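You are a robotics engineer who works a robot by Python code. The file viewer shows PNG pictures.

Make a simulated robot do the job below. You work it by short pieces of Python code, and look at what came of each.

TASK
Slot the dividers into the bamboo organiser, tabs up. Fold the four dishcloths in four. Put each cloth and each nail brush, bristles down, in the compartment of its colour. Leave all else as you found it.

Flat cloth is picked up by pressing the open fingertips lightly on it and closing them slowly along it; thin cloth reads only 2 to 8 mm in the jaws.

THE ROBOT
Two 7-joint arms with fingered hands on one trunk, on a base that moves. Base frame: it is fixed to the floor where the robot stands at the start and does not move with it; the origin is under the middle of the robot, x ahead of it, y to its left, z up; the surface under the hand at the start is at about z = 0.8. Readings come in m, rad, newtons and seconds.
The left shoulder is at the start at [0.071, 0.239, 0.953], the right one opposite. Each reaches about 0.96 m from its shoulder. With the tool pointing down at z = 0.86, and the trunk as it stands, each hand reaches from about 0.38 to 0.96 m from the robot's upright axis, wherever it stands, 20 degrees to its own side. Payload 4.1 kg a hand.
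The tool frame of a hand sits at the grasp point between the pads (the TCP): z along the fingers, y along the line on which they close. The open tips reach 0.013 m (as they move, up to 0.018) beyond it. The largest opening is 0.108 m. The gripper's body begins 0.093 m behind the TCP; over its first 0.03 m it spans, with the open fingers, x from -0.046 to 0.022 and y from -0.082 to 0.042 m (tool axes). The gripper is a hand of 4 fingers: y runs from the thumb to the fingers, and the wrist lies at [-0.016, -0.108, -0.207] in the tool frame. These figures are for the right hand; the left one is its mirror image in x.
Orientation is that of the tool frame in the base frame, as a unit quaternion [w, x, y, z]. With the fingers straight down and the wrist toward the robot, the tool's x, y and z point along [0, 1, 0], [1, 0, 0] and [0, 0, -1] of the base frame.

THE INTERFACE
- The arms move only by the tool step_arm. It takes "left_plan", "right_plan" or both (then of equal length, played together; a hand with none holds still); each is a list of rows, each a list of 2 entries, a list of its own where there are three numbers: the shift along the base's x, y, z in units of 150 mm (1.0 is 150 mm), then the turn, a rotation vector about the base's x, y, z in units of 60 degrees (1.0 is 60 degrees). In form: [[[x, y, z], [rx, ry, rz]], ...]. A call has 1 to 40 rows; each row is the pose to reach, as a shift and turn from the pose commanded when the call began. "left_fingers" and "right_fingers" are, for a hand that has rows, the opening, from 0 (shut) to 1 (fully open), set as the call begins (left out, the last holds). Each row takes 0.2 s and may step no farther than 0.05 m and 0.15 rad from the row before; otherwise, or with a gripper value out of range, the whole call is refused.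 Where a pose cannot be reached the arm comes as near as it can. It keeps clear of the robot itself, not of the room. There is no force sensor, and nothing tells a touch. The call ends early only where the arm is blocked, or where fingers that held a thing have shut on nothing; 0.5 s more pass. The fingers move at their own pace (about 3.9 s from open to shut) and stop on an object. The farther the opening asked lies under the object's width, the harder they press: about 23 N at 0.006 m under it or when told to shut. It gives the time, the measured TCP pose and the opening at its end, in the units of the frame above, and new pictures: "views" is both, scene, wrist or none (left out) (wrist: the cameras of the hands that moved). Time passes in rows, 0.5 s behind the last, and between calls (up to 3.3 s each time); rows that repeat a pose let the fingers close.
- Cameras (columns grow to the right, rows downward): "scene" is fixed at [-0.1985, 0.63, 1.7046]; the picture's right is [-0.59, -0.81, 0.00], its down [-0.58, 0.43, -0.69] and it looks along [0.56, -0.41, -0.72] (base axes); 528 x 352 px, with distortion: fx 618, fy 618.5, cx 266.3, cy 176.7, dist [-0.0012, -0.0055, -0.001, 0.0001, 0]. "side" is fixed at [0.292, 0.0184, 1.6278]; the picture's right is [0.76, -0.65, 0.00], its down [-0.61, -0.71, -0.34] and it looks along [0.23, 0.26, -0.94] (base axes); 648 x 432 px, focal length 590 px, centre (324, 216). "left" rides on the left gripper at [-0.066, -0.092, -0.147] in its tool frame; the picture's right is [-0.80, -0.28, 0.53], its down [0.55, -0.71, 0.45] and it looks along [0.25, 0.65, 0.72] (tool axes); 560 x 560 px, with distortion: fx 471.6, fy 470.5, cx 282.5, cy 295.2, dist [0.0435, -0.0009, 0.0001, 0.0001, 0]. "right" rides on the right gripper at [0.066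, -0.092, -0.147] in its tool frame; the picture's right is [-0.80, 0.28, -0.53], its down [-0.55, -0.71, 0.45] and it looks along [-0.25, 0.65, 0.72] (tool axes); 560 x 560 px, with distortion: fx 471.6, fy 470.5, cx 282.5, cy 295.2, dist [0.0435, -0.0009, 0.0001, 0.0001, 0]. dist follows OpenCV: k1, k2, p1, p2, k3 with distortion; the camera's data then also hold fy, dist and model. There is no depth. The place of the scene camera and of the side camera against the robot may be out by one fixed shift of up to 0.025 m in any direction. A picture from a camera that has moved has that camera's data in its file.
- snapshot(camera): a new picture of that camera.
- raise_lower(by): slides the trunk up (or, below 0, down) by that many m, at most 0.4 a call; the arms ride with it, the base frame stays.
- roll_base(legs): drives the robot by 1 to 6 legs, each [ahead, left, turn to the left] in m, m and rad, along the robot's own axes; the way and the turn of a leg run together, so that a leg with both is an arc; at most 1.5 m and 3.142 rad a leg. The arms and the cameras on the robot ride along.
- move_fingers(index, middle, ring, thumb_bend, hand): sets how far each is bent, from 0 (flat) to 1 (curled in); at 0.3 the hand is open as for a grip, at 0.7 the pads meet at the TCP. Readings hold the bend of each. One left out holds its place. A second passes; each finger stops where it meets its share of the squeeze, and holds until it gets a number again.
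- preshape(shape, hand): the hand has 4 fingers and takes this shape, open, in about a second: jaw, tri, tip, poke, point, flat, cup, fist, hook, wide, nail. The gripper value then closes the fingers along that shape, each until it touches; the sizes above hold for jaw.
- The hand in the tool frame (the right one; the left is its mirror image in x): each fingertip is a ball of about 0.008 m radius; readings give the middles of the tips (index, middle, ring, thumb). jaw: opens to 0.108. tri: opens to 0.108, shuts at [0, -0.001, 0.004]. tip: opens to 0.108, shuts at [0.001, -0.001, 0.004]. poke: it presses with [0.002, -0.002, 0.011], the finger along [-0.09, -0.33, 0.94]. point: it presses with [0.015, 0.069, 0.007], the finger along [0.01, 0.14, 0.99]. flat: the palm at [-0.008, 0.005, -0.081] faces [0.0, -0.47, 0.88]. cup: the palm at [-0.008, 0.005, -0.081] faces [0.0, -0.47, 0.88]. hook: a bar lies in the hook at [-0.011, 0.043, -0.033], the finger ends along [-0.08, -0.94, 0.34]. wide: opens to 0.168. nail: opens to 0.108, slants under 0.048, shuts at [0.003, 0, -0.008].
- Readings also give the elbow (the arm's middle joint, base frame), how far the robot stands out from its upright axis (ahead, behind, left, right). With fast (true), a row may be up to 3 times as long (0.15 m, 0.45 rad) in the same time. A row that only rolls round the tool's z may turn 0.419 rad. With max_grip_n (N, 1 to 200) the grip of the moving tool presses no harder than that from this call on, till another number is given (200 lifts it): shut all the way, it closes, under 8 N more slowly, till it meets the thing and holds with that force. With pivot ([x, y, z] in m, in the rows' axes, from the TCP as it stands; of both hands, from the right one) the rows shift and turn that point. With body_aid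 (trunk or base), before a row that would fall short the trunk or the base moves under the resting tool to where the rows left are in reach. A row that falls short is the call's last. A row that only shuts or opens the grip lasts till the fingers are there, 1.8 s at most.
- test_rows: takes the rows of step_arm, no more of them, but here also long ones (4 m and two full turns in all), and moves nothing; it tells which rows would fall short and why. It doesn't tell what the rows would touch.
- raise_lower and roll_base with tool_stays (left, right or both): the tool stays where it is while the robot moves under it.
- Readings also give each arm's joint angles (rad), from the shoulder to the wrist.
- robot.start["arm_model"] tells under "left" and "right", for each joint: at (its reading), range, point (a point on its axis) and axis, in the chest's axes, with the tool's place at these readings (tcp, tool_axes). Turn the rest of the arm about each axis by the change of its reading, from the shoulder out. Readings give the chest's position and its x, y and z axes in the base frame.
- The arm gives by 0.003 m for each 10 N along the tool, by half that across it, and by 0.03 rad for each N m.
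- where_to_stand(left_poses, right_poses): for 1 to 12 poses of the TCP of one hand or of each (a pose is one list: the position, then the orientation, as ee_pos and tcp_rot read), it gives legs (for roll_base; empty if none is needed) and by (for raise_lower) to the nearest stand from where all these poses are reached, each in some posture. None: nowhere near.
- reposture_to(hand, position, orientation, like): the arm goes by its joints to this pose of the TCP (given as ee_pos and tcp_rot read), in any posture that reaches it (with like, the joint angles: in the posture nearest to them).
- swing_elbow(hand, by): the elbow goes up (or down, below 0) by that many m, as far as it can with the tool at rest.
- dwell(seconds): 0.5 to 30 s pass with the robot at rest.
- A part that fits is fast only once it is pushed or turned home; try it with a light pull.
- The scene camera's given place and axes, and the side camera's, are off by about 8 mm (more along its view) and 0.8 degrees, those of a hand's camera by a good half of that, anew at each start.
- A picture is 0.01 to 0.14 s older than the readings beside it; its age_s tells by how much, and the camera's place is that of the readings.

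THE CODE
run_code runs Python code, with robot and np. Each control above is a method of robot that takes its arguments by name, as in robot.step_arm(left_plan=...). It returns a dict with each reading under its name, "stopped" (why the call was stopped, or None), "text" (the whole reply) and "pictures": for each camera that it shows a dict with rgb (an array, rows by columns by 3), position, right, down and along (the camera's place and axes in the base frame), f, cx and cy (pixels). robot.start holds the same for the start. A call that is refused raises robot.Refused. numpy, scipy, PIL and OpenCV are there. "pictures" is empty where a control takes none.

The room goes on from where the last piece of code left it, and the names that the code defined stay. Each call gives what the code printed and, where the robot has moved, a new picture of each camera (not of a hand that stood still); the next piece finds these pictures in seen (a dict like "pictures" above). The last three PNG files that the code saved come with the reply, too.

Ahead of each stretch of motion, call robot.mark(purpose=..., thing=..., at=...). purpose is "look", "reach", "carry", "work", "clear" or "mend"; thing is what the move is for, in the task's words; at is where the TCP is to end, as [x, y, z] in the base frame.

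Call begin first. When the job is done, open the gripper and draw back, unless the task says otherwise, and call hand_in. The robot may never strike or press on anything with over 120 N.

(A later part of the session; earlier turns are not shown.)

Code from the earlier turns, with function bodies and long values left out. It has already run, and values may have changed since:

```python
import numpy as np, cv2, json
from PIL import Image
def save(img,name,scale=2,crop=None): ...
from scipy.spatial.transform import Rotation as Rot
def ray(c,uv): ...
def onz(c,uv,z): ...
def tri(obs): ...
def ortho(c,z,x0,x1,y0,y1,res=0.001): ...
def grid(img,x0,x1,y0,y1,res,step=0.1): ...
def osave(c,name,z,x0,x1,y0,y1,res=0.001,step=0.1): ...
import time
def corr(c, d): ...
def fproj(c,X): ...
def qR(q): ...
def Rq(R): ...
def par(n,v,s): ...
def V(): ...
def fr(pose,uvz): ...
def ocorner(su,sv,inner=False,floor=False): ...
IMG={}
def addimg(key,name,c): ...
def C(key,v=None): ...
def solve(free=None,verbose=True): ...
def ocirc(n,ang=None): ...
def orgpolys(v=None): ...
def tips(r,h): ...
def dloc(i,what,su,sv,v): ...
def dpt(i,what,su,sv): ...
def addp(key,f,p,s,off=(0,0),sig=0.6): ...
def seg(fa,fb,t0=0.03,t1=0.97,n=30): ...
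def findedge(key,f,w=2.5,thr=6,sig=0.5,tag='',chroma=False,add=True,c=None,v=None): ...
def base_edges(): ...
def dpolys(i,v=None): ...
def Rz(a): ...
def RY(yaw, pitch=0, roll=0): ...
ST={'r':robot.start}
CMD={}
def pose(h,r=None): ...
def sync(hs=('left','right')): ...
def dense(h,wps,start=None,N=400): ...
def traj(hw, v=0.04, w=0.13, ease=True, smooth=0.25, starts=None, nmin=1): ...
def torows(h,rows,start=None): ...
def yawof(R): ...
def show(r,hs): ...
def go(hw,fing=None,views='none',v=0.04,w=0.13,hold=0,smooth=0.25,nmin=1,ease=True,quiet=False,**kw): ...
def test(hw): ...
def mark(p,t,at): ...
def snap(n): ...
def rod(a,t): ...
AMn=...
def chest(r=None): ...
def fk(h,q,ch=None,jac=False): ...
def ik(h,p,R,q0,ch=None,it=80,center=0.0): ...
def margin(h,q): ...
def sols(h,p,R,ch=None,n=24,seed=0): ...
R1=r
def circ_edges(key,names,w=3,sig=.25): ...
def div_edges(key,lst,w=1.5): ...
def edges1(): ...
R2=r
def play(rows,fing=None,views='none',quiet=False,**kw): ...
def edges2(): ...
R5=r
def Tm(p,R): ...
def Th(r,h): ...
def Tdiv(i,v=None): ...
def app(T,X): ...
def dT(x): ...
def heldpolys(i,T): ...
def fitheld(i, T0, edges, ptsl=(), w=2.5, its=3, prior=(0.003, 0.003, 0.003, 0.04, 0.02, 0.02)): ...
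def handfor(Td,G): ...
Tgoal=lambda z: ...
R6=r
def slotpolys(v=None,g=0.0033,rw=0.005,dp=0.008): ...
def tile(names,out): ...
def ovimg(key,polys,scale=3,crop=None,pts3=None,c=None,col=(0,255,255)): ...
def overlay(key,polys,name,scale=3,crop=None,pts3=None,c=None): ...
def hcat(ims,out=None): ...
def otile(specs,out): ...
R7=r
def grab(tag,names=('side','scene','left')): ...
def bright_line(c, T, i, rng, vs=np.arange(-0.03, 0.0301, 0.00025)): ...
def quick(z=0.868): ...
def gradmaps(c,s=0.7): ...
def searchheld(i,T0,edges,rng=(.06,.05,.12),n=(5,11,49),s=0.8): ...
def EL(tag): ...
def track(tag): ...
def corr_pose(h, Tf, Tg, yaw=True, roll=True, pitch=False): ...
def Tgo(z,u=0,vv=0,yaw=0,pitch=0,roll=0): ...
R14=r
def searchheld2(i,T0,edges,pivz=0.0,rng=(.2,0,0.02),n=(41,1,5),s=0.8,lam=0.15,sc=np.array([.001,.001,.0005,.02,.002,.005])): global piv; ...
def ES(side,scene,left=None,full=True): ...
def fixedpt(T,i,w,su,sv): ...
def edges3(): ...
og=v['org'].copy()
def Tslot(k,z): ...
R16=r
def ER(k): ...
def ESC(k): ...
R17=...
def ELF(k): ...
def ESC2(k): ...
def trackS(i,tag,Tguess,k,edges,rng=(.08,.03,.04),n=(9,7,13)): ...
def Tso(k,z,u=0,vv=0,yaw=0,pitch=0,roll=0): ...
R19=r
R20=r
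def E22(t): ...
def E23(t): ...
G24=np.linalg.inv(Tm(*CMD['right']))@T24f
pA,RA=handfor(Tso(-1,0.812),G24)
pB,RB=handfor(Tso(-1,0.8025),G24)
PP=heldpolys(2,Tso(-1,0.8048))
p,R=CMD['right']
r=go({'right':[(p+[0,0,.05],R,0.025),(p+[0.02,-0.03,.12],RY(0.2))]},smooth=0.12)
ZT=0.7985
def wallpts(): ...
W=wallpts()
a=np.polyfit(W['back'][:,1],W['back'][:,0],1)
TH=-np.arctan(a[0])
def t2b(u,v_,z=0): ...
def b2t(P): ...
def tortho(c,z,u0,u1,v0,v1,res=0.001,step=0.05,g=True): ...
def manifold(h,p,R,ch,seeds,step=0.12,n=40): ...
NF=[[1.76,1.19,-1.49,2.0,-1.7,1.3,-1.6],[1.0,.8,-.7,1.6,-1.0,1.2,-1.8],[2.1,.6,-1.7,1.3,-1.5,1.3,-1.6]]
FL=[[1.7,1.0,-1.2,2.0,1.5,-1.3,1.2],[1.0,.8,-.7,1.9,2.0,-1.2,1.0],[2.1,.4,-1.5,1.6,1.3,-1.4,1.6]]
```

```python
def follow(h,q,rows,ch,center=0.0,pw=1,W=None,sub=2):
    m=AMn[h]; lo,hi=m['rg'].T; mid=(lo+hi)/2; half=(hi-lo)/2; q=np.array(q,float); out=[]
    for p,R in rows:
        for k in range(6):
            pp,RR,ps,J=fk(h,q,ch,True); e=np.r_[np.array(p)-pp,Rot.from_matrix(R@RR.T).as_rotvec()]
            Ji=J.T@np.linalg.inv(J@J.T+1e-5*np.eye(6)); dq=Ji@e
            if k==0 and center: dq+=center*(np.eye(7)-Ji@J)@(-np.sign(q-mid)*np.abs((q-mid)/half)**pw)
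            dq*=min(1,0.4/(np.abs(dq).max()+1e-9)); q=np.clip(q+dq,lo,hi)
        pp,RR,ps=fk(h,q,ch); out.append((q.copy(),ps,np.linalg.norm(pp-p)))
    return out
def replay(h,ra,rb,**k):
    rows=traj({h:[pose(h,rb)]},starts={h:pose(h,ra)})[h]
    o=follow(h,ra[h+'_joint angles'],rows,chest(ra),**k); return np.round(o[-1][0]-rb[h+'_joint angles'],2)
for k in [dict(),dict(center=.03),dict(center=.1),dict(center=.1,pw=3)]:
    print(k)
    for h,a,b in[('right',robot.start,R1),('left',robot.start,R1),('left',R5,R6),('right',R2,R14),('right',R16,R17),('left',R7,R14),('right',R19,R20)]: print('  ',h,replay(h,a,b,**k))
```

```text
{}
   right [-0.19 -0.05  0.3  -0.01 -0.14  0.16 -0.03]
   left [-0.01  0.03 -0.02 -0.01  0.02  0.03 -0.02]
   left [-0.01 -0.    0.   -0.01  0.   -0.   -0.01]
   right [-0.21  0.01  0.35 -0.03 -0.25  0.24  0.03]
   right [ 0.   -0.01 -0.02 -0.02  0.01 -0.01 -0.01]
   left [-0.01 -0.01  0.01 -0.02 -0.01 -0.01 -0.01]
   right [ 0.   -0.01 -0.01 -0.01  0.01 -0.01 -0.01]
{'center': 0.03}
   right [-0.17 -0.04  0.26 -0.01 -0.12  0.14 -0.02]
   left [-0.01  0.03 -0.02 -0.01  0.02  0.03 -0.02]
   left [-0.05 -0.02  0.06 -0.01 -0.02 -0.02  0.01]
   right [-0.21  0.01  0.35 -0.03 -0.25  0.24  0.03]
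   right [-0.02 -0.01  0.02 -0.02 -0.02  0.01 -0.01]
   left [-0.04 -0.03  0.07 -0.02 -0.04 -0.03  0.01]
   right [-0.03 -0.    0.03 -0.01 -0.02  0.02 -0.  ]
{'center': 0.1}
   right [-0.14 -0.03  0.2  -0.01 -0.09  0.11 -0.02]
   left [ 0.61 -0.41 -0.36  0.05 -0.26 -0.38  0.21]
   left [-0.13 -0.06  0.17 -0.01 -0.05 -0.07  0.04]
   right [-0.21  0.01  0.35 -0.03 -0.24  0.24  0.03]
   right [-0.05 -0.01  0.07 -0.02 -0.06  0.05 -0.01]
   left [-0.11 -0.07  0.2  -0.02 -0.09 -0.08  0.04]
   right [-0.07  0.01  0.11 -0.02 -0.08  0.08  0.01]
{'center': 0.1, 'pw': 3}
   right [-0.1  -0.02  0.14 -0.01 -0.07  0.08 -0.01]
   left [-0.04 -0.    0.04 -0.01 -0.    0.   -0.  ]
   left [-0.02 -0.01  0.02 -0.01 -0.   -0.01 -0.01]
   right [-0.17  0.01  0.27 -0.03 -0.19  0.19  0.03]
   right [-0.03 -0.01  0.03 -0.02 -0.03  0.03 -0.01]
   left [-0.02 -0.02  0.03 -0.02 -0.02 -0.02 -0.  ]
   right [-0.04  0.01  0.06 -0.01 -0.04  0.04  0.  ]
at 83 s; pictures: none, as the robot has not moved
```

```python
ZT=0.7993
def RT(yaw,pitch=0,roll=0): return RY(np.radians(yaw)+TH,np.radians(pitch),np.radians(roll))
def chst(u,v_,hd,dz): return (t2b(u,v_,0.953+dz)+Rz(TH+np.radians(hd))@[0.001,0.004,0],Rz(TH+np.radians(hd)))
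def evalpath(h,q0,wps,ch,verbose=False):
    q,e,ps=ik(h,*wps[0],q0,ch,it=150)
    rows=traj({h:wps[1:]},starts={h:wps[0]})[h]
    o=follow(h,q,rows,ch,center=0.1,pw=9)
    Q=np.array([a[0] for a in o]); E=b2t(np.array([a[1][3] for a in o])); Wr=b2t(np.array([a[1][5] for a in o]))
    lo,hi=AMn[h]['rg'].T; mg=np.minimum(Q-lo,hi-Q)
    return dict(err=round(max(e,max(a[2] for a in o)),4),mg=round(mg.min(),2),j=int(mg.min(0).argmin())+1,ev=round(E[:,1].min(),2),ez=round(E[:,2].min(),2),eu=round(E[:,0].max(),2),wv=round(Wr[:,1].min(),2),q0=np.round(q,2).tolist(),q6=round(np.abs(Q[:,5]).min(),2))
def foldpath(h,ug,vg,vc,uf,yaw=25):
    s=1 if h=='left' else -1; R=RT(-s*yaw); R2=RT(-s*10)
    return [(t2b(ug-.08,vg+s*.04,1.0),R),(t2b(ug,vg,.811),R),(t2b(ug,vc+s*.105,1.06),R2),(t2b(uf,vc+s*.105,1.03),R2),(t2b(uf-.14,vc+s*.105,.92),R2),(t2b(uf-.02,vc+s*.105,.82),R2)]
for (bu,bv,hd,dz) in [(0.0,-0.33,0,0.2),(0.0,-0.33,0,0.3),(0.0,-0.40,0,0.3),(0.0,-0.25,0,0.25)]:
    ch=chst(bu,bv,hd,dz); print('stand',bu,bv,hd,dz)
    for q0 in ([0.7,0.5,-0.3,1.7,0.6,-1.4,0.4],[1.0,0.7,-0.6,1.7,1.1,-1.3,0.7]):
        print('  R FL',evalpath('right',q0,foldpath('right',.68,-.628,-.5,.72),ch))
    for q0 in ([2.0,0.6,-1.4,1.5,-1.6,1.2,-1.8],[1.3,0.8,-.9,1.5,-2.0,1.2,-2.2]):
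        print('  R NF',evalpath('right',q0,foldpath('right',.68,-.628,-.5,.72),ch))
    for q0 in ([1.3,0.5,-0.8,1.6,1.2,-1.2,1.0],):
        print('  L FL',evalpath('left',q0,foldpath('left',.68,-.503,-.5,.72),ch))
```

```text
stand 0.0 -0.33 0 0.2
  R FL {'err': np.float64(0.0), 'mg': np.float64(0.2), 'j': 6, 'ev': np.float64(-0.82), 'ez': np.float64(0.9), 'eu': np.float64(0.38), 'wv': np.float64(-0.73), 'q0': [0.57, 0.82, -0.01, 2.11, 1.05, -1.77, 0.26], 'q6': np.float64(1.36)}
  R FL {'err': np.float64(0.0), 'mg': np.float64(0.28), 'j': 4, 'ev': np.float64(-0.9), 'ez': np.float64(0.97), 'eu': np.float64(0.36), 'wv': np.float64(-0.73), 'q0': [0.63, 1.25, -0.36, 2.13, 1.25, -1.32, 0.44], 'q6': np.float64(1.12)}
  R NF {'err': np.float64(0.0258), 'mg': np.float64(0.0), 'j': 7, 'ev': np.float64(-0.91), 'ez': np.float64(1.12), 'eu': np.float64(0.35), 'wv': np.float64(-0.73), 'q0': [1.11, 1.52, -1.05, 1.75, -1.49, 0.9, -2.98], 'q6': np.float64(0.68)}
  R NF {'err': np.float64(0.024), 'mg': np.float64(0.0), 'j': 7, 'ev': np.float64(-0.92), 'ez': np.float64(1.1), 'eu': np.float64(0.35), 'wv': np.float64(-0.73), 'q0': [0.92, 1.46, -0.77, 1.75, -1.56, 1.01, -2.98], 'q6': np.float64(0.76)}
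  L FL {'err': np.float64(0.0001), 'mg': np.float64(0.42), 'j': 6, 'ev': np.float64(-0.12), 'ez': np.float64(1.04), 'eu': np.float64(0.47), 'wv': np.float64(-0.44), 'q0': [1.4, 0.39, -1.14, 1.86, 0.86, -1.51, 1.25], 'q6': np.float64(1.15)}
stand 0.0 -0.33 0 0.3
  R FL {'err': np.float64(0.0001), 'mg': np.float64(0.33), 'j': 6, 'ev': np.float64(-0.82), 'ez': np.float64(0.96), 'eu': np.float64(0.34), 'wv': np.float64(-0.73), 'q0': [0.4, 0.78, -0.09, 2.09, 0.91, -1.57, 0.18], 'q6': np.float64(1.19)}
  R FL {'err': np.float64(0.0), 'mg': np.float64(0.38), 'j': 4, 'ev': np.float64(-0.9), 'ez': np.float64(1.02), 'eu': np.float64(0.33), 'wv': np.float64(-0.73), 'q0': [0.48, 1.18, -0.46, 2.11, 1.06, -1.16, 0.42], 'q6': np.float64(0.96)}
  R NF {'err': np.float64(0.016), 'mg': np.float64(0.0), 'j': 7, 'ev': np.float64(-0.9), 'ez': np.float64(1.21), 'eu': np.float64(0.39), 'wv': np.float64(-0.73), 'q0': [1.24, 1.49, -1.48, 1.75, -1.53, 0.59, -2.98], 'q6': np.float64(0.39)}
  R NF {'err': np.float64(0.0165), 'mg': np.float64(0.0), 'j': 7, 'ev': np.float64(-0.91), 'ez': np.float64(1.18), 'eu': np.float64(0.37), 'wv': np.float64(-0.73), 'q0': [0.97, 1.46, -1.11, 1.74, -1.62, 0.73, -2.98], 'q6': np.float64(0.48)}
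  L FL {'err': np.float64(0.0), 'mg': np.float64(0.51), 'j': 6, 'ev': np.float64(-0.14), 'ez': np.float64(1.08), 'eu': np.float64(0.46), 'wv': np.float64(-0.44), 'q0': [1.24, 0.35, -1.25, 1.82, 0.67, -1.42, 1.25], 'q6': np.float64(1.0)}
stand 0.0 -0.4 0 0.3
  R FL {'err': np.float64(0.0), 'mg': np.float64(0.29), 'j': 6, 'ev': np.float64(-0.86), 'ez': np.float64(0.95), 'eu': np.float64(0.36), 'wv': np.float64(-0.73), 'q0': [0.46, 0.69, -0.21, 2.15, 0.79, -1.63, 0.3], 'q6': np.float64(1.22)}
  R FL {'err': np.float64(0.0), 'mg': np.float64(0.36), 'j': 4, 'ev': np.float64(-0.94), 'ez': np.float64(1.02), 'eu': np.float64(0.36), 'wv': np.float64(-0.73), 'q0': [0.58, 1.07, -0.57, 2.17, 0.93, -1.26, 0.58], 'q6': np.float64(1.0)}
  R NF {'err': np.float64(0.0), 'mg': np.float64(0.32), 'j': 7, 'ev': np.float64(-0.94), 'ez': np.float64(1.23), 'eu': np.float64(0.42), 'wv': np.float64(-0.73), 'q0': [1.45, 1.37, -1.66, 1.83, -1.73, 0.59, -2.69], 'q6': np.float64(0.37)}
  R NF {'err': np.float64(0.0), 'mg': np.float64(0.09), 'j': 7, 'ev': np.float64(-0.96), 'ez': np.float64(1.14), 'eu': np.float64(0.38), 'wv': np.float64(-0.73), 'q0': [0.91, 1.3, -0.91, 1.82, -1.85, 0.92, -2.81], 'q6': np.float64(0.69)}
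  L FL {'err': np.float64(0.0), 'mg': np.float64(0.52), 'j': 4, 'ev': np.float64(-0.14), 'ez': np.float64(1.08), 'eu': np.float64(0.45), 'wv': np.float64(-0.44), 'q0': [1.16, 0.51, -1.2, 1.97, 0.67, -1.42, 1.21], 'q6': np.float64(1.02)}
stand 0.0 -0.25 0 0.25
  R FL {'err': np.float64(0.0), 'mg': np.float64(0.33), 'j': 6, 'ev': np.float64(-0.77), 'ez': np.float64(0.94), 'eu': np.float64(0.34), 'wv': np.float64(-0.73), 'q0': [0.42, 0.91, 0.07, 2.0, 1.1, -1.6, 0.06], 'q6': np.float64(1.24)}
  R FL {'err': np.float64(0.0001), 'mg': np.float64(0.39), 'j': 4, 'ev': np.float64(-0.84), 'ez': np.float64(1.01), 'eu': np.float64(0.31), 'wv': np.float64(-0.73), 'q0': [0.44, 1.32, -0.29, 2.01, 1.31, -1.15, 0.22], 'q6': np.float64(0.99)}
  R NF {'err': np.float64(0.1073), 'mg': np.float64(0.0), 'j': 7, 'ev': np.float64(-0.85), 'ez': np.float64(1.1), 'eu': np.float64(0.32), 'wv': np.float64(-0.73), 'q0': [0.56, 1.39, -0.42, 1.6, -1.57, 1.05, -2.98], 'q6': np.float64(0.65)}
  R NF {'err': np.float64(0.1073), 'mg': np.float64(0.0), 'j': 7, 'ev': np.float64(-0.85), 'ez': np.float64(1.1), 'eu': np.float64(0.32), 'wv': np.float64(-0.73), 'q0': [0.56, 1.39, -0.42, 1.6, -1.57, 1.05, -2.98], 'q6': np.float64(0.65)}
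  L FL {'err': np.float64(0.0), 'mg': np.float64(0.36), 'j': 2, 'ev': np.float64(-0.14), 'ez': np.float64(1.07), 'eu': np.float64(0.47), 'wv': np.float64(-0.44), 'q0': [1.41, 0.19, -1.23, 1.64, 0.78, -1.44, 1.27], 'q6': np.float64(1.01)}
at 83 s; pictures: none, as the robot has not moved
```

```python
BU,BV=0.0,-0.28
chN=chst(BU,BV,0,0.3)
hovR=(t2b(0.55,-0.66,1.02),RT(25)); hovL=(t2b(0.55,-0.46,1.02),RT(-25))
qR_,e,ps=ik('right',*hovR,[0.3,0.7,0.1,2.0,0.9,-1.65,0.0],chN,it=150); print(qR_,e,b2t(ps[3]))
def base_T(r=None):
    x,y,a=(r or ST['r'])['robot x, y, heading']; return Tm([x,y,0],Rz(a))
TbN=Tm(t2b(BU,BV,0),Rz(TH))
def carried(ps_,Tb_from,Tb_to):
    T=Tb_to@np.linalg.inv(Tb_from)@Tm(*ps_); return T[:3,3],T[:3,:3]
pR,RRr=carried(hovR,TbN,base_T()); pL,RLl=carried(hovL,TbN,base_T()); print(pR,pL)
mark('reach','green dishcloth',t2b(0.68,-0.628,0.812))
r=robot.raise_lower(by=0.3); ST['r']=r; sync(); show(r,['left','right']); print(r['chest position'])
try:
    r=robot.reposture_to(hand='right',position=pR.tolist(),orientation=Rq(RRr),like=qR_.tolist()); ST['r']=r; sync(['right']); show(r,['right'])
except robot.Refused as e: print('refused',e)
```

```text
[ 0.3093  0.7197  0.1502  2.1974  0.9645 -1.7456  0.0793] 0.00010217132348043342 [ 0.211  -0.7644  0.994 ]
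[ 0.5499 -0.3876  1.02  ] [ 0.5511 -0.1876  1.02  ]
left pos [0.5701 0.49   1.1301] err mm [0. 0. 0.] rot err [0. 0. 0.] w 0.0261 bend [0.6, 0.6, 0.95, 0.61] q [1.326, 1.51, -0.675, 1.342, 2.232, -1.775, -0.86] elbow [0.247, 0.574, 1.185]
right pos [0.4428 0.1892 1.1175] err mm [0. 0. 0.] rot err [0. 0. 0.] w 0.0207 bend [0.63, 0.63, 0.95, 0.62] q [2.388, 0.469, -1.513, 1.587, -1.386, 1.286, -1.693] elbow [0.346, -0.178, 1.391]
t 85.1 stopped the arm was blocked; the commanded pose is now the measured one
[0.0038, 0.0026, 1.0775]
right pos [ 0.5496 -0.3878  1.0201] err mm [0. 0. 0.] rot err [0. 0. 0.] w 0.0207 bend [0.63, 0.63, 0.95, 0.62] q [0.564, 1.466, -0.066, 2.169, 1.555, -1.384, 0.391] elbow [0.19, -0.607, 1.075]
t 89.5 stopped None
at 90 s; pictures: scene, right, left, side
```

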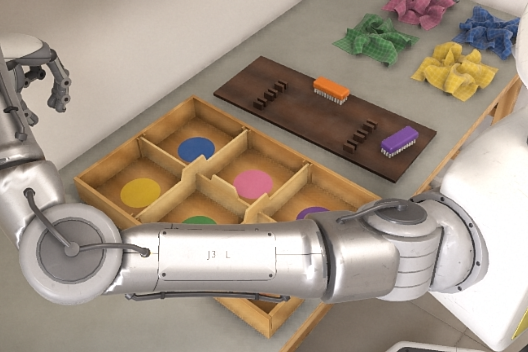

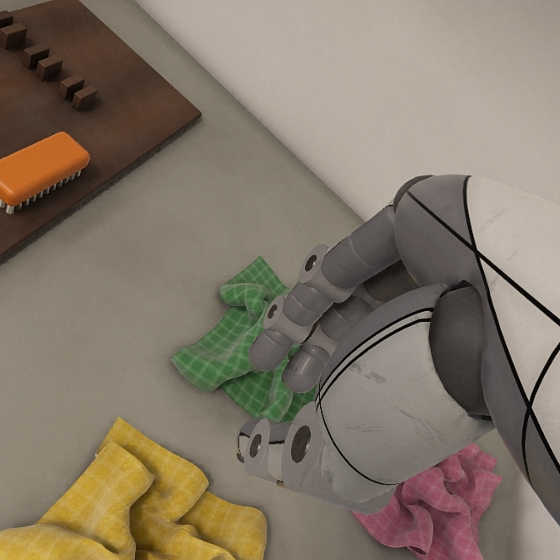

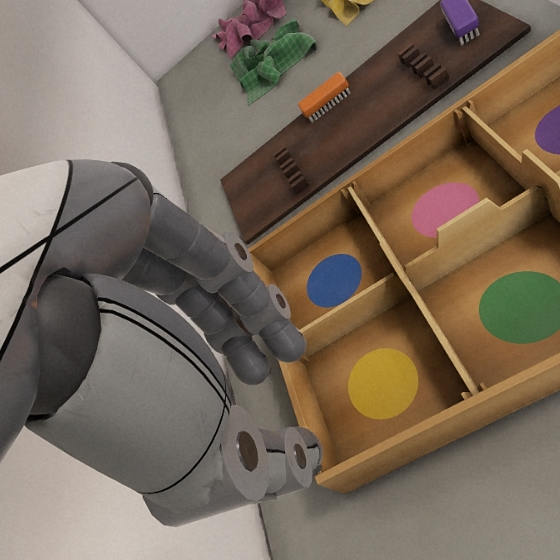

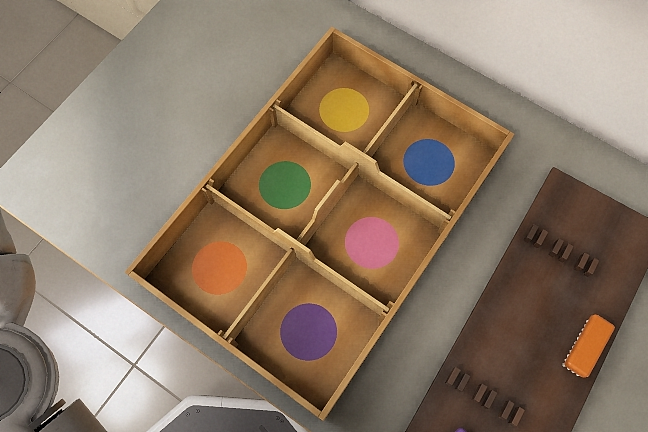

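```python
wp=[([0.60,0.33,1.07],RY(-0.7,0.45)),([0.62,0.15,1.05],RY(-0.25,0.95))]
o=follow('left',ST['r']['left_joint angles'],traj({'left':wp})['left'],chest(),center=.1,pw=9)
print(np.round(o[-1][0],2),max(a[2] for a in o),min(a[1][3][2] for a in o),max(a[1][5][2] for a in o),min(margin('left',a[0]) for a in o))
mark('look','room overhead',wp[-1][0])
r=go({'left':wp},views='wrist'); addimg('left30','left',r['pictures']['left'])
```

```text
[ 0.76  1.02 -0.81  2.41 -0.19 -1.15  1.35] 5.104562464336008e-13 0.9570033136375204 1.3310058955323676 0.09770256630336815
left pos [0.6198 0.1498 1.0504] err mm [-0.2 -0.2  0.4] rot err [-0.001  0.002 -0.002] w 0.0261 bend [0.6, 0.6, 0.95, 0.61] q [0.716, 0.967, -0.745, 2.414, -0.166, -1.155, 1.264] elbow [0.308, 0.513, 0.936]
t 93.2 stopped None
at 93 s; pictures: scene, left, side
```

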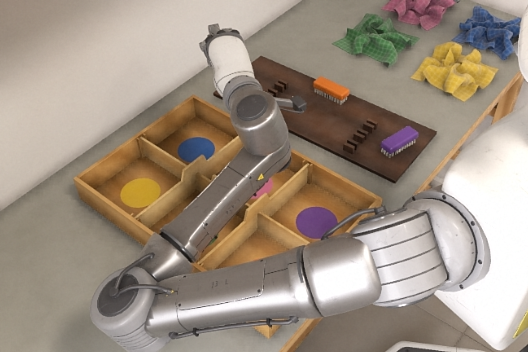

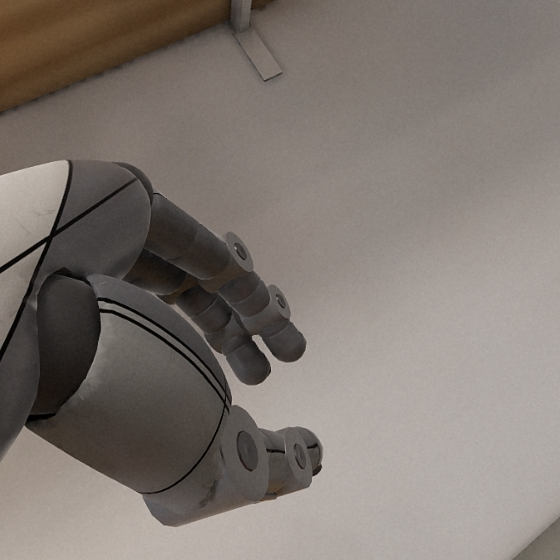

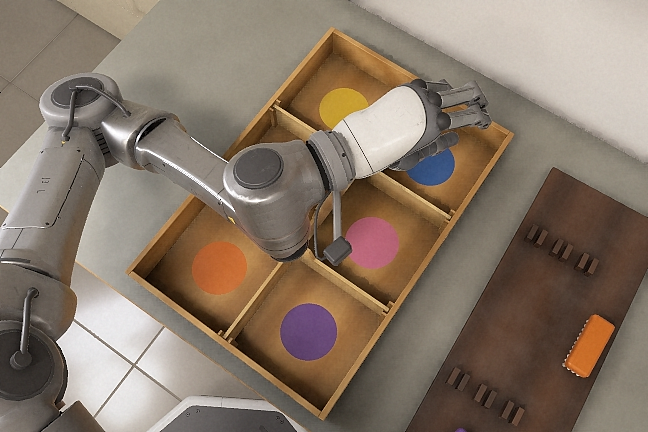

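```python
def onu(c,uv,u):
    d=ray(c,uv); n=t2b(1,0); p=c['position']; return b2t(p+d*(u-p@n)/(d@n))
c=C('left30')
for uv in [(2,111),(120,68),(228,24),(266,80),(283,73),(236,33),(252,27)]: print(uv,onu(c,uv,0.893))
save(c['rgb'],'a.png',4,(0,0,340,150))
print(b2t(fk('left',[1.326,1.51,-0.675,1.342,2.232,-1.775,-0.86])[2]))
```

```text
(2, 111) [0.893  0.0288 1.394 ]
(120, 68) [ 0.893  -0.0883  1.39  ]
(228, 24) [ 0.893  -0.2138  1.3892]
(266, 80) [ 0.893  -0.2144  1.3147]
(283, 73) [ 0.893  -0.2354  1.3138]
(236, 33) [ 0.893  -0.2157  1.3763]
(252, 27) [ 0.893  -0.2353  1.3754]
[[0.1095 0.1401 1.0783]
 [0.1472 0.2012 1.0942]
 [0.212  0.2933 1.1168]
 [0.383  0.4902 1.186 ]
 [0.4743 0.4793 1.2467]
 [0.6834 0.4351 1.3415]
 [0.6843 0.4019 1.2976]]
at 93 s; pictures: a.png
```

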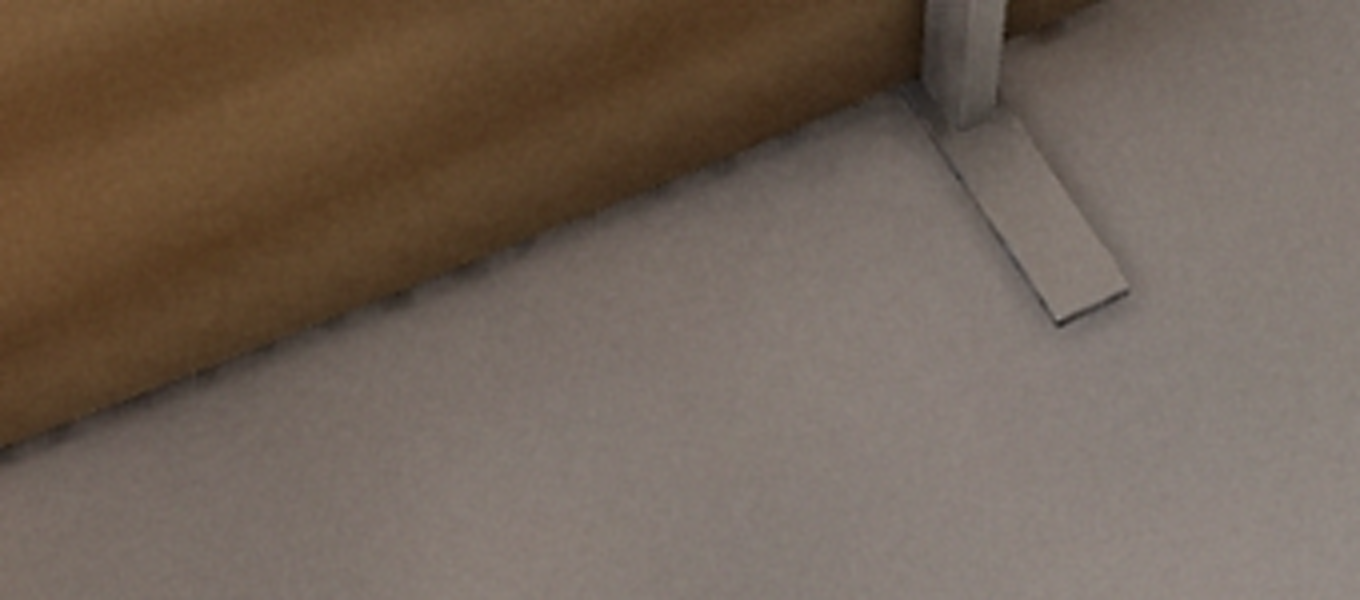

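```python
def boxd(P,lo,hi):
    d=np.maximum(np.maximum(np.array(lo)-P,P-np.array(hi)),0); return np.linalg.norm(d,axis=-1)
OBS={'side':([-5,-5,0],[5,-0.885,3]),'back':([0.89,-5,0],[5,5,3]),'shelf':([0.52,-5,1.378],[5,5,2]),'table':([0.272,-0.89,0.72],[0.9,0.572,0.80]),'org':([0.29,-0.065,0.8],[0.795,0.277,0.88]),'rack':([0.32,-0.345,0.8],[0.815,-0.14,0.85])}
def spheres(h,q,ch):
    p,R,ps=fk(h,q,ch); s=1 if h=='right' else -1; S_=[]
    for t in np.linspace(0,1,5): S_.append((*(ps[1]*(1-t)+ps[3]*t),0.065))
    S_.append((*ps[3],0.082))
    for t in np.linspace(0,1,5): S_.append((*(ps[4]*(1-t)+ps[5]*t),0.055))
    S_.append((*ps[5],0.065)); S_.append((*ps[6],0.06))
    for loc,rad in(([0.066*s,-0.092,-0.147],0.028),([-0.014*s,-0.04,-0.125],0.042),([-0.014*s,0.005,-0.09],0.04)): S_.append((*(p+R@loc),rad))
    return np.array(S_)
def clear(h,q,ch):
    S_=spheres(h,q,ch); P=b2t(S_[:,:3]); return {k:(boxd(P,*b)-S_[:,3]).min() for k,b in OBS.items()}
def check(rows,ch=None,q0=None,verbose=True):
    ch=ch or chest(); out={}; ok=True
    for h in('left','right'):
        q=(q0 or {}).get(h,ST['r'][h+'_joint angles'])
        if h in rows: out[h]=follow(h,q,rows[h],ch,center=.1,pw=9)
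        else: out[h]=[(np.array(q),fk(h,q,ch)[2],0)]*len(next(iter(rows.values())))
    for h in rows:
        cl=[clear(h,a[0],ch) for a in out[h]]; m={k:round(float(min(c[k] for c in cl)),3) for k in OBS}
        err=max(a[2] for a in out[h]); mg=min(margin(h,a[0]) for a in out[h])
        if min(m.values())<0.012 or err>0.002: ok=False
        if verbose: print(h,'err',round(err,4),'jm',round(mg,2),{k:x for k,x in m.items() if x<0.1},'qend',np.round(out[h][-1][0],2),'elb',np.round(b2t(out[h][-1][1][3]),2))
    dm=9
    for a,b in zip(out['left'],out['right']):
        A,B=spheres('left',a[0],ch),spheres('right',b[0],ch); dm=min(dm,(np.linalg.norm(A[:,None,:3]-B[None,:,:3],axis=2)-A[:,None,3]-B[None,:,3]).min())
    if verbose: print('arm-arm',round(dm,3),'OK' if ok and dm>-0.005 else 'NOT OK')
    return ok and dm>-0.005,{h:out[h][-1][0] for h in out}
def sgo(hw,fing=None,views='none',v=0.04,w=0.13,hold=0,smooth=0.25,nmin=1,ease=True,force=False,**kw):
    rows=traj(hw,v,w,smooth=smooth,nmin=nmin,ease=ease)
    for h in rows: rows[h]+= [rows[h][-1]]*hold
    ok,_=check(rows)
    if not ok and not force: raise RuntimeError('clearance')
    return play(rows,fing,views,**kw)
# simulate: left to hover, then trunk up with tools staying
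rows=traj({'left':[(pL+[0.02,0.15,0.04],RY(-0.4,0.3)),(pL,RLl)]})
ok,qe=check(rows)
cp,cR=chest(); qs=dict(qe)
for dz in np.linspace(0.025,0.175,7):
    for h,ps_ in(('left',(pL,RLl)),('right',pose('right'))): qs[h]=follow(h,qs[h],[ps_],(cp+[0,0,dz],cR))[-1][0]
for h in qs: print(h,np.round(qs[h],2),fk(h,qs[h],(cp+[0,0,.175],cR))[2][3])
for q,el,mg in manifold('right',*pose('right'),(cp+[0,0,.175],cR),[qs['right']],step=.2,n=10): print(np.round(q,2),np.round(el,2),round(mg,2))
```

```text
left err 0.0 jm 0.07 {'table': 0.061, 'org': 0.035} qend [ 1.55  0.26 -0.98  1.85  0.97 -1.72  1.29] elb [0.51 0.06 1.09]
arm-arm 0.106 OK
left [ 1.29  0.24 -1.24  1.86  0.67 -1.54  1.35] [0.4595 0.2087 1.1616]
right [ 0.25  1.28 -0.19  2.21  1.17 -1.18  0.35] [ 0.1604 -0.6016  1.1488]
[ 0.25  1.28 -0.19  2.21  1.17 -1.18  0.35] [ 0.16 -0.6   1.15] 0.3
[ 0.28  1.38 -0.29  2.22  1.19 -1.06  0.4 ] [ 0.16 -0.61  1.19] 0.3
[ 0.34  1.47 -0.41  2.22  1.2  -0.95  0.44] [ 0.16 -0.62  1.22] 0.29
[ 0.42  1.55 -0.54  2.23  1.2  -0.86  0.48] [ 0.16 -0.62  1.25] 0.29
[ 0.51  1.6  -0.68  2.23  1.2  -0.79  0.51] [ 0.16 -0.62  1.27] 0.28
[ 0.62  1.64 -0.83  2.23  1.19 -0.73  0.54] [ 0.16 -0.61  1.29] 0.28
[ 0.74  1.67 -0.98  2.24  1.18 -0.68  0.56] [ 0.17 -0.61  1.31] 0.27
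[ 0.86  1.69 -1.13  2.24  1.17 -0.64  0.58] [ 0.17 -0.61  1.32] 0.27
[ 0.99  1.7  -1.28  2.24  1.15 -0.61  0.6 ] [ 0.17 -0.61  1.33] 0.27
[ 1.11  1.71 -1.43  2.24  1.14 -0.58  0.63] [ 0.17 -0.61  1.34] 0.27
[ 0.25  1.28 -0.19  2.21  1.17 -1.18  0.35] [ 0.16 -0.6   1.15] 0.3
[ 0.24  1.16 -0.1   2.21  1.14 -1.3   0.3 ] [ 0.17 -0.59  1.11] 0.3
[ 0.24  1.04 -0.02  2.21  1.11 -1.42  0.25] [ 0.17 -0.57  1.07] 0.31
[ 0.26  0.92  0.05  2.21  1.06 -1.55  0.19] [ 0.19 -0.54  1.04] 0.31
[ 0.28  0.81  0.12  2.2   1.01 -1.67  0.13] [ 0.2  -0.51  1.01] 0.31
[ 0.31  0.69  0.18  2.2   0.95 -1.78  0.06] [ 0.22 -0.48  0.99] 0.23
[ 0.35  0.58  0.25  2.19  0.88 -1.89 -0.02] [ 0.23 -0.45  0.97] 0.12
at 93 s; pictures: none, as the robot has not moved
```

```python
mark('reach','green dishcloth',t2b(0.68,-0.503,0.812))
r=sgo({'left':[(pL+[0.02,0.15,0.04],RY(-0.4,0.3)),(pL,RLl)]})
r=robot.raise_lower(by=0.175,tool_stays='both'); ST['r']=r; show(r,['left','right']); print(r['chest position']); sync()
if not r['stopped']:
    r=robot.swing_elbow(hand='right',by=float(0.99-r['right_elbow'][2])); ST['r']=r; show(r,['right']); sync(); print(r['stands out'])
```

```text
left err 0.0 jm 0.07 {'table': 0.061, 'org': 0.035} qend [ 1.55  0.26 -0.98  1.85  0.97 -1.72  1.29] elb [0.51 0.06 1.09]
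arm-arm 0.106 OK
left pos [ 0.5499 -0.1877  1.0207] err mm [-1.2 -0.1  0.7] rot err [-0.     0.012  0.   ] w 0.0261 bend [0.6, 0.6, 0.95, 0.61] q [1.557, 0.264, -0.976, 1.857, 0.99, -1.728, 1.306] elbow [0.474, 0.191, 1.097]
t 95.8 stopped None
left pos [ 0.5504 -0.1877  1.0197] err mm [-0.7 -0.1 -0.3] rot err [-0.002  0.011  0.   ] w 0.0261 bend [0.6, 0.6, 0.95, 0.61] q [1.297, 0.241, -1.248, 1.871, 0.682, -1.545, 1.365] elbow [0.46, 0.212, 1.164]
right pos [ 0.5494 -0.39    1.0183] err mm [-0.2 -2.2 -1.8] rot err [ 0.001  0.002 -0.   ] w 0.0207 bend [0.63, 0.63, 0.95, 0.62] q [0.237, 1.279, -0.178, 2.224, 1.168, -1.173, 0.353] elbow [0.156, -0.6, 1.152]
t 99.0 stopped None
[0.0045, -0.0028, 1.2531]
right pos [ 0.5496 -0.3904  1.0196] err mm [ 0.2 -0.4  1.3] rot err [ 0.002 -0.001 -0.003] w 0.0207 bend [0.63, 0.63, 0.95, 0.62] q [0.305, 0.7, 0.188, 2.21, 0.962, -1.777, 0.066] elbow [0.211, -0.483, 0.989]
t 100.5 stopped None
[0.62, 0.29, 0.31, 0.56]
at 100 s; pictures: scene, left, side
```

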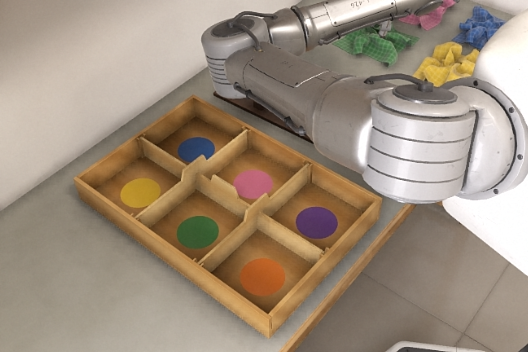

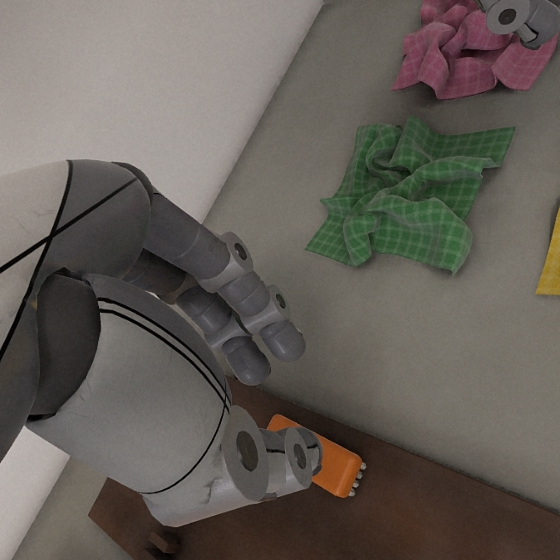

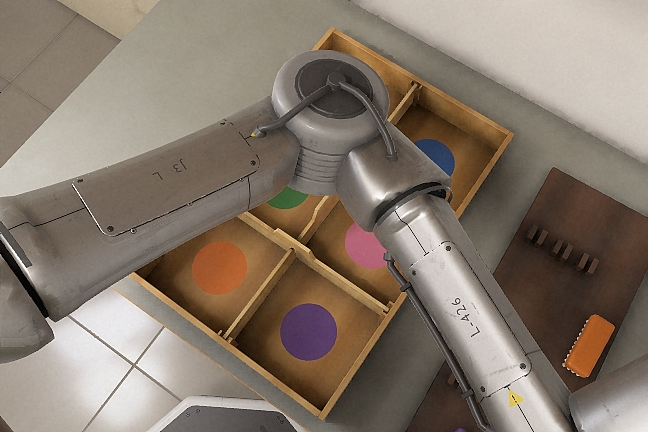

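```python
for n in('left','right'): addimg(n+'31',n,snap(n))
def rollto(u,v_,hd=0,**kw):
    x,y,a=ST['r']['robot x, y, heading']; d=Rz(-a)[:2,:2]@(t2b(u,v_)[:2]-[x,y]); th=TH+np.radians(hd)-a
    if abs(th)>1e-4:
        Vm=np.array([[np.sin(th),-(1-np.cos(th))],[1-np.cos(th),np.sin(th)]])/th; d=np.linalg.solve(Vm,d)
    r=robot.roll_base(legs=[[float(d[0]),float(d[1]),float(th)]],**kw); ST['r']=r; sync()
    x,y,a=r['robot x, y, heading']; print('base',b2t([x,y,0]),np.degrees(a-TH),r['stopped'],r['stands out'],'L',b2t(r['left_ee_pos']),'R',b2t(r['right_ee_pos']))
    return r
r=rollto(0.0,-0.26)
grab('32',('left','right'))
hcat([tortho(C('left32'),ZT+.002,0.45,0.80,-0.75,-0.3,0.0006),tortho(C('right32'),ZT+.002,0.45,0.80,-0.75,-0.3,0.0006)],'a.png')
hcat([tortho(C('left31'),ZT+.002,0.45,0.80,-0.75,-0.3,0.0006),tortho(C('right31'),ZT+.002,0.45,0.80,-0.75,-0.3,0.0006)],'b.png')
```

```text
base [ 0.0002 -0.2636  0.    ] 0.08284960866221587 None [0.62, 0.29, 0.31, 0.56] L [ 0.5518 -0.4465  1.0205] R [ 0.552  -0.649   1.0198]
at 103 s; pictures: scene, right, left, side, a.png, b.png
```

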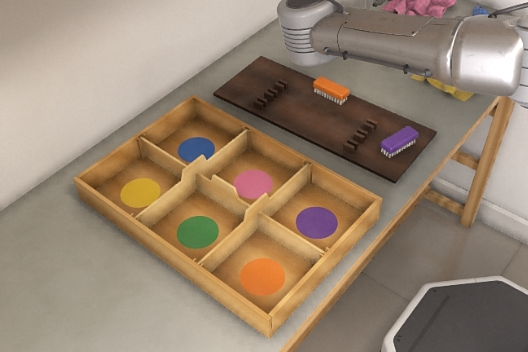

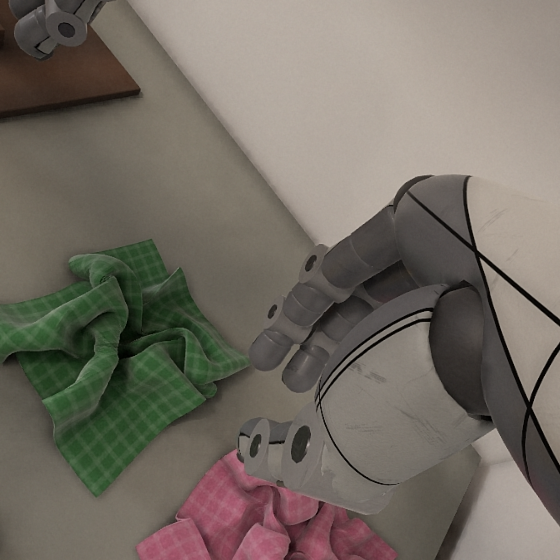

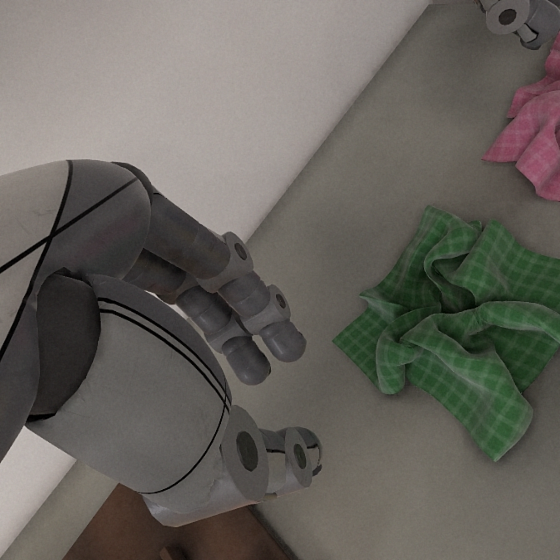

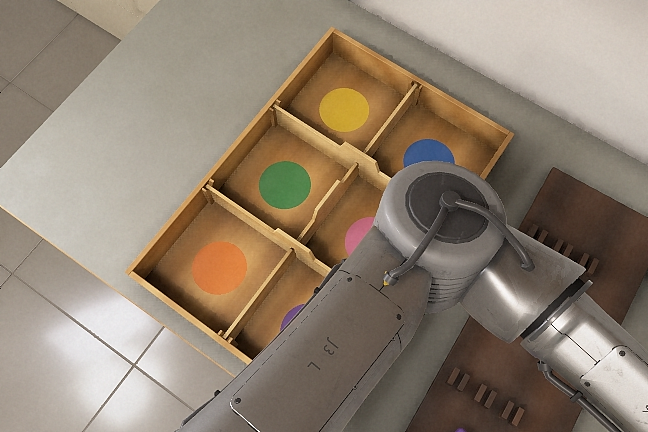

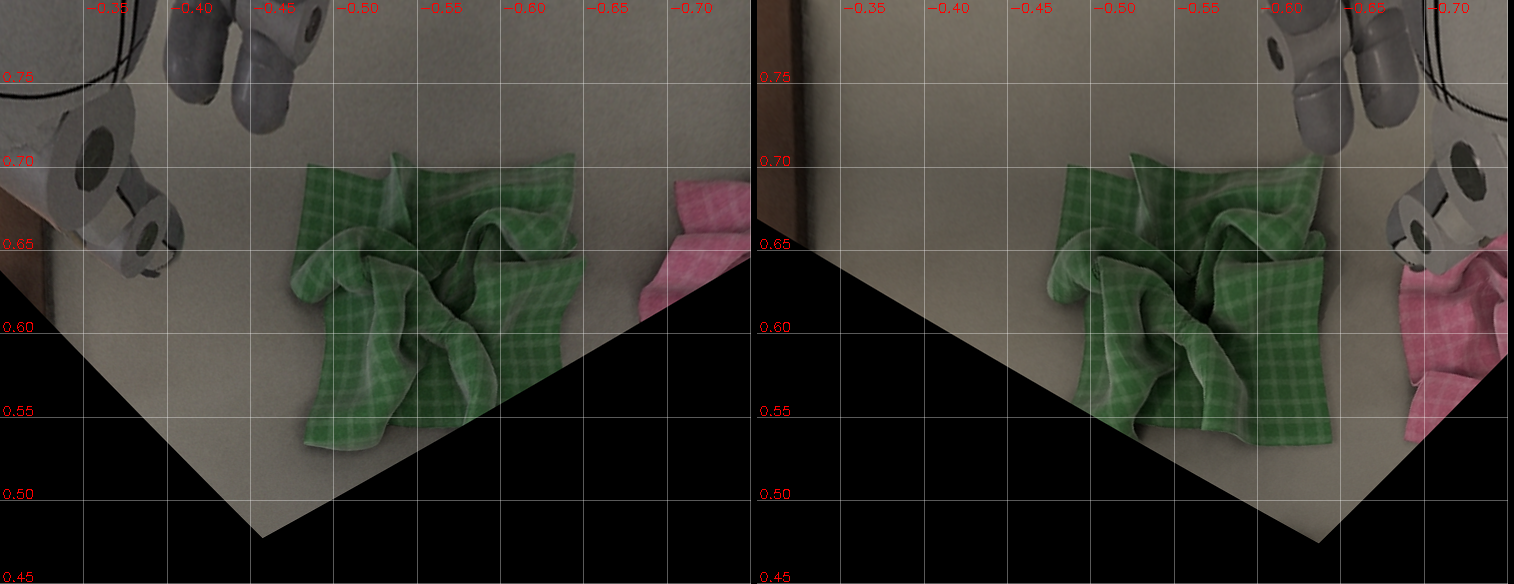

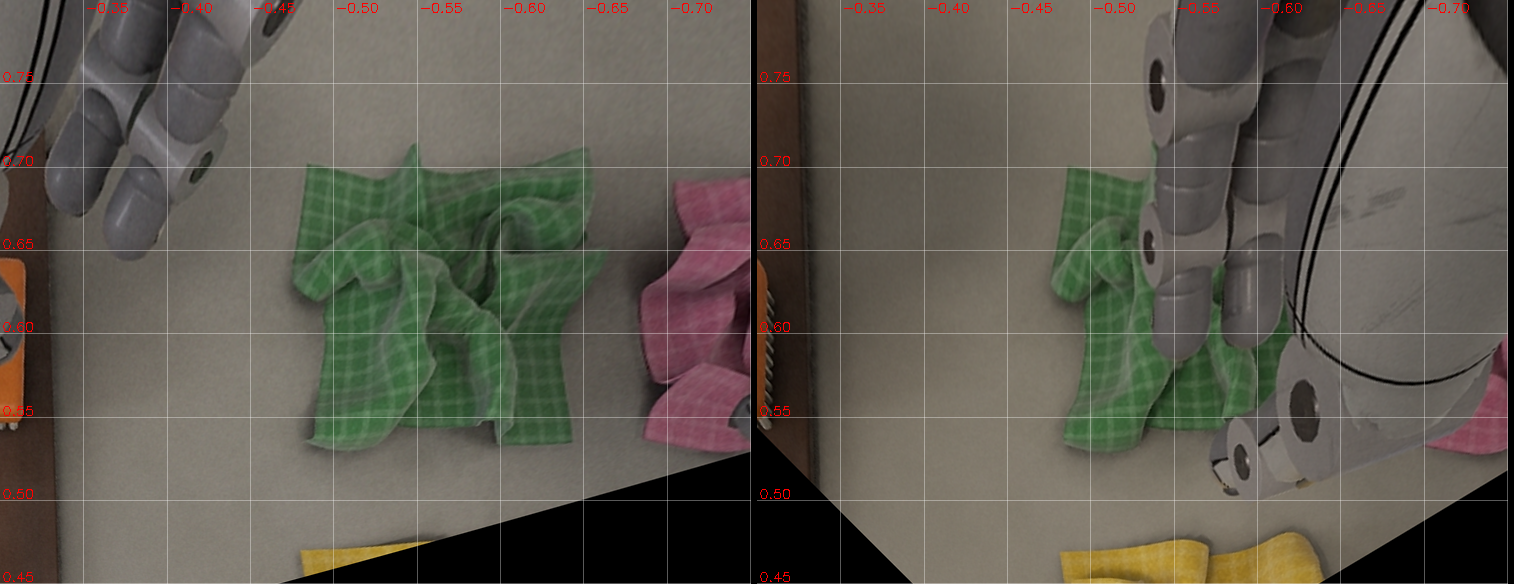

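```python
# mask of the own hand in each hand camera (fixed polygons, generous)
HM={}
mL=np.ones((560,560),np.uint8)
cv2.fillPoly(mL,[np.array([(0,170),(70,153),(125,155),(160,185),(245,225),(262,265),(296,290),(314,345),(300,372),(275,392),(240,395),(265,420),(315,420),(332,460),(315,495),(170,535),(140,505),(28,430),(0,465)])],0)
HM['left']=mL; HM['right']=mL[:,::-1].copy()
def sweep(keys,u0,u1,v0,v1,zs=None,res=0.001,win=7):
    zs=np.arange(ZT-0.002,ZT+0.06,0.001) if zs is None else zs
    cs=[C(k) for k in keys]; vol=[]; 
    def norm(im):
        g=im.astype(np.float32); g=np.log(g+8); return g
    pre=[]
    for k,c in zip(keys,cs):
        c2=dict(c); m=HM.get(IMG[k][0],np.ones(c['rgb'].shape[:2],np.uint8)); c2['rgb']=np.dstack([c['rgb'].astype(np.float32),m.astype(np.float32)]); pre.append(c2)
    for z in zs:
        ims=[tortho(c,z,u0,u1,v0,v1,res,g=False) for c in pre]; ms=[(im[...,3]>0.99) for im in ims]
        fs=[]
        for im in ims:
            g=norm(np.maximum(im[...,:3],0)); chroma=g-g.mean(2,keepdims=True); l=g.mean(2); hp=l-cv2.GaussianBlur(l,(0,0),4)
            fs.append(np.dstack([hp*3,l*0.25,chroma*0.7]))
        num=0;den=0
        for i in range(len(ims)):
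            for j in range(i):
                m=(ms[i]&ms[j]).astype(np.float32); d=np.minimum(np.abs(fs[i]-fs[j]).sum(2),0.6); num=num+d*m; den=den+m
        cst=(cv2.GaussianBlur(num,(0,0),win/2.5)+0.03)/(cv2.GaussianBlur(den,(0,0),win/2.5)+0.05); vol.append(cst)
    vol=np.array(vol); k=vol.argmin(0); return zs[k]-ZT,vol.min(0)
def showh(Hm,u0,u1,v0,v1,res=0.001,sc=2,hmax=0.05):
    im=cv2.applyColorMap(np.clip(Hm/hmax*255,0,255).astype(np.uint8),cv2.COLORMAP_TURBO)[...,::-1]
    return grid(cv2.resize(im,None,fx=sc,fy=sc,interpolation=cv2.INTER_NEAREST),u0,u1,v0,v1,res/sc,0.05)
def trueortho(key,Hm,u0,u1,v0,v1,res=0.001,sc=2):
    c=C(key); Hs=cv2.resize(Hm.astype(np.float32),None,fx=sc,fy=sc,interpolation=cv2.INTER_LINEAR); r_=res/sc
    U,Vv=np.meshgrid(u1-np.arange(Hs.shape[0])*r_,v1-np.arange(Hs.shape[1])*r_,indexing='ij')
    X=np.c_[U.ravel()*np.cos(TH)-Vv.ravel()*np.sin(TH),U.ravel()*np.sin(TH)+Vv.ravel()*np.cos(TH),Hs.ravel()+ZT]
    uv=fproj(c,X).reshape(*Hs.shape,2).astype(np.float32)
    return grid(bright(cv2.remap(c['rgb'],uv[...,0],uv[...,1],cv2.INTER_CUBIC)),u0,u1,v0,v1,r_,0.05)
def bright(im,g=1.6): return np.clip(im.astype(np.float32)*g,0,255).astype(np.uint8)
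box=(0.50,0.75,-0.70,-0.44)
t=time.time(); Hm,cst=sweep(['left32','right32','left31','right2'],*box); print(time.time()-t)
hcat([showh(Hm,*box,sc=3),trueortho('right32',Hm,*box,sc=3)],'a.png')
hcat([bright(ovimg('left32',[],3,(320,190,560,480))),bright(ovimg('right32',[],3,(0,220,270,510)))],'b.png')
def tt(*obs):
    X,res=tri([(C(k),np.array(uv,float)) for k,uv in obs]); Y=b2t(X); Y[2]-=ZT; print(np.round(Y,4),res); return Y
tt(('left32',(333,341)),('right32',(153.5,238.5)),('left31',(305,249)))
tt(('left32',(428,205)),('right32',(249,360)),('left31',(358,126)))
tt(('right32',(97,497)),('left31',(516,127)))
tt(('left32',(497,463)),('left31',(453,276)))
```

```text
6.902148008346558
[ 0.7044 -0.4859 -0.0018] [array([-0.6, -1.4]), array([-1.6,  0.7]), array([-0.5,  0.2])]
[ 0.6942 -0.6356  0.0204] [array([ 0.1, -0.2]), array([ 0.1, -0.3]), array([0.2, 0.2])]
[ 0.5356 -0.6454 -0.0016] [array([-0.4,  0.4]), array([-0.4,  0. ])]
[ 0.5323 -0.4816  0.0053] [array([-1.3, -0.4]), array([ 1. , -0.1])]
at 103 s; pictures: a.png, b.png
```

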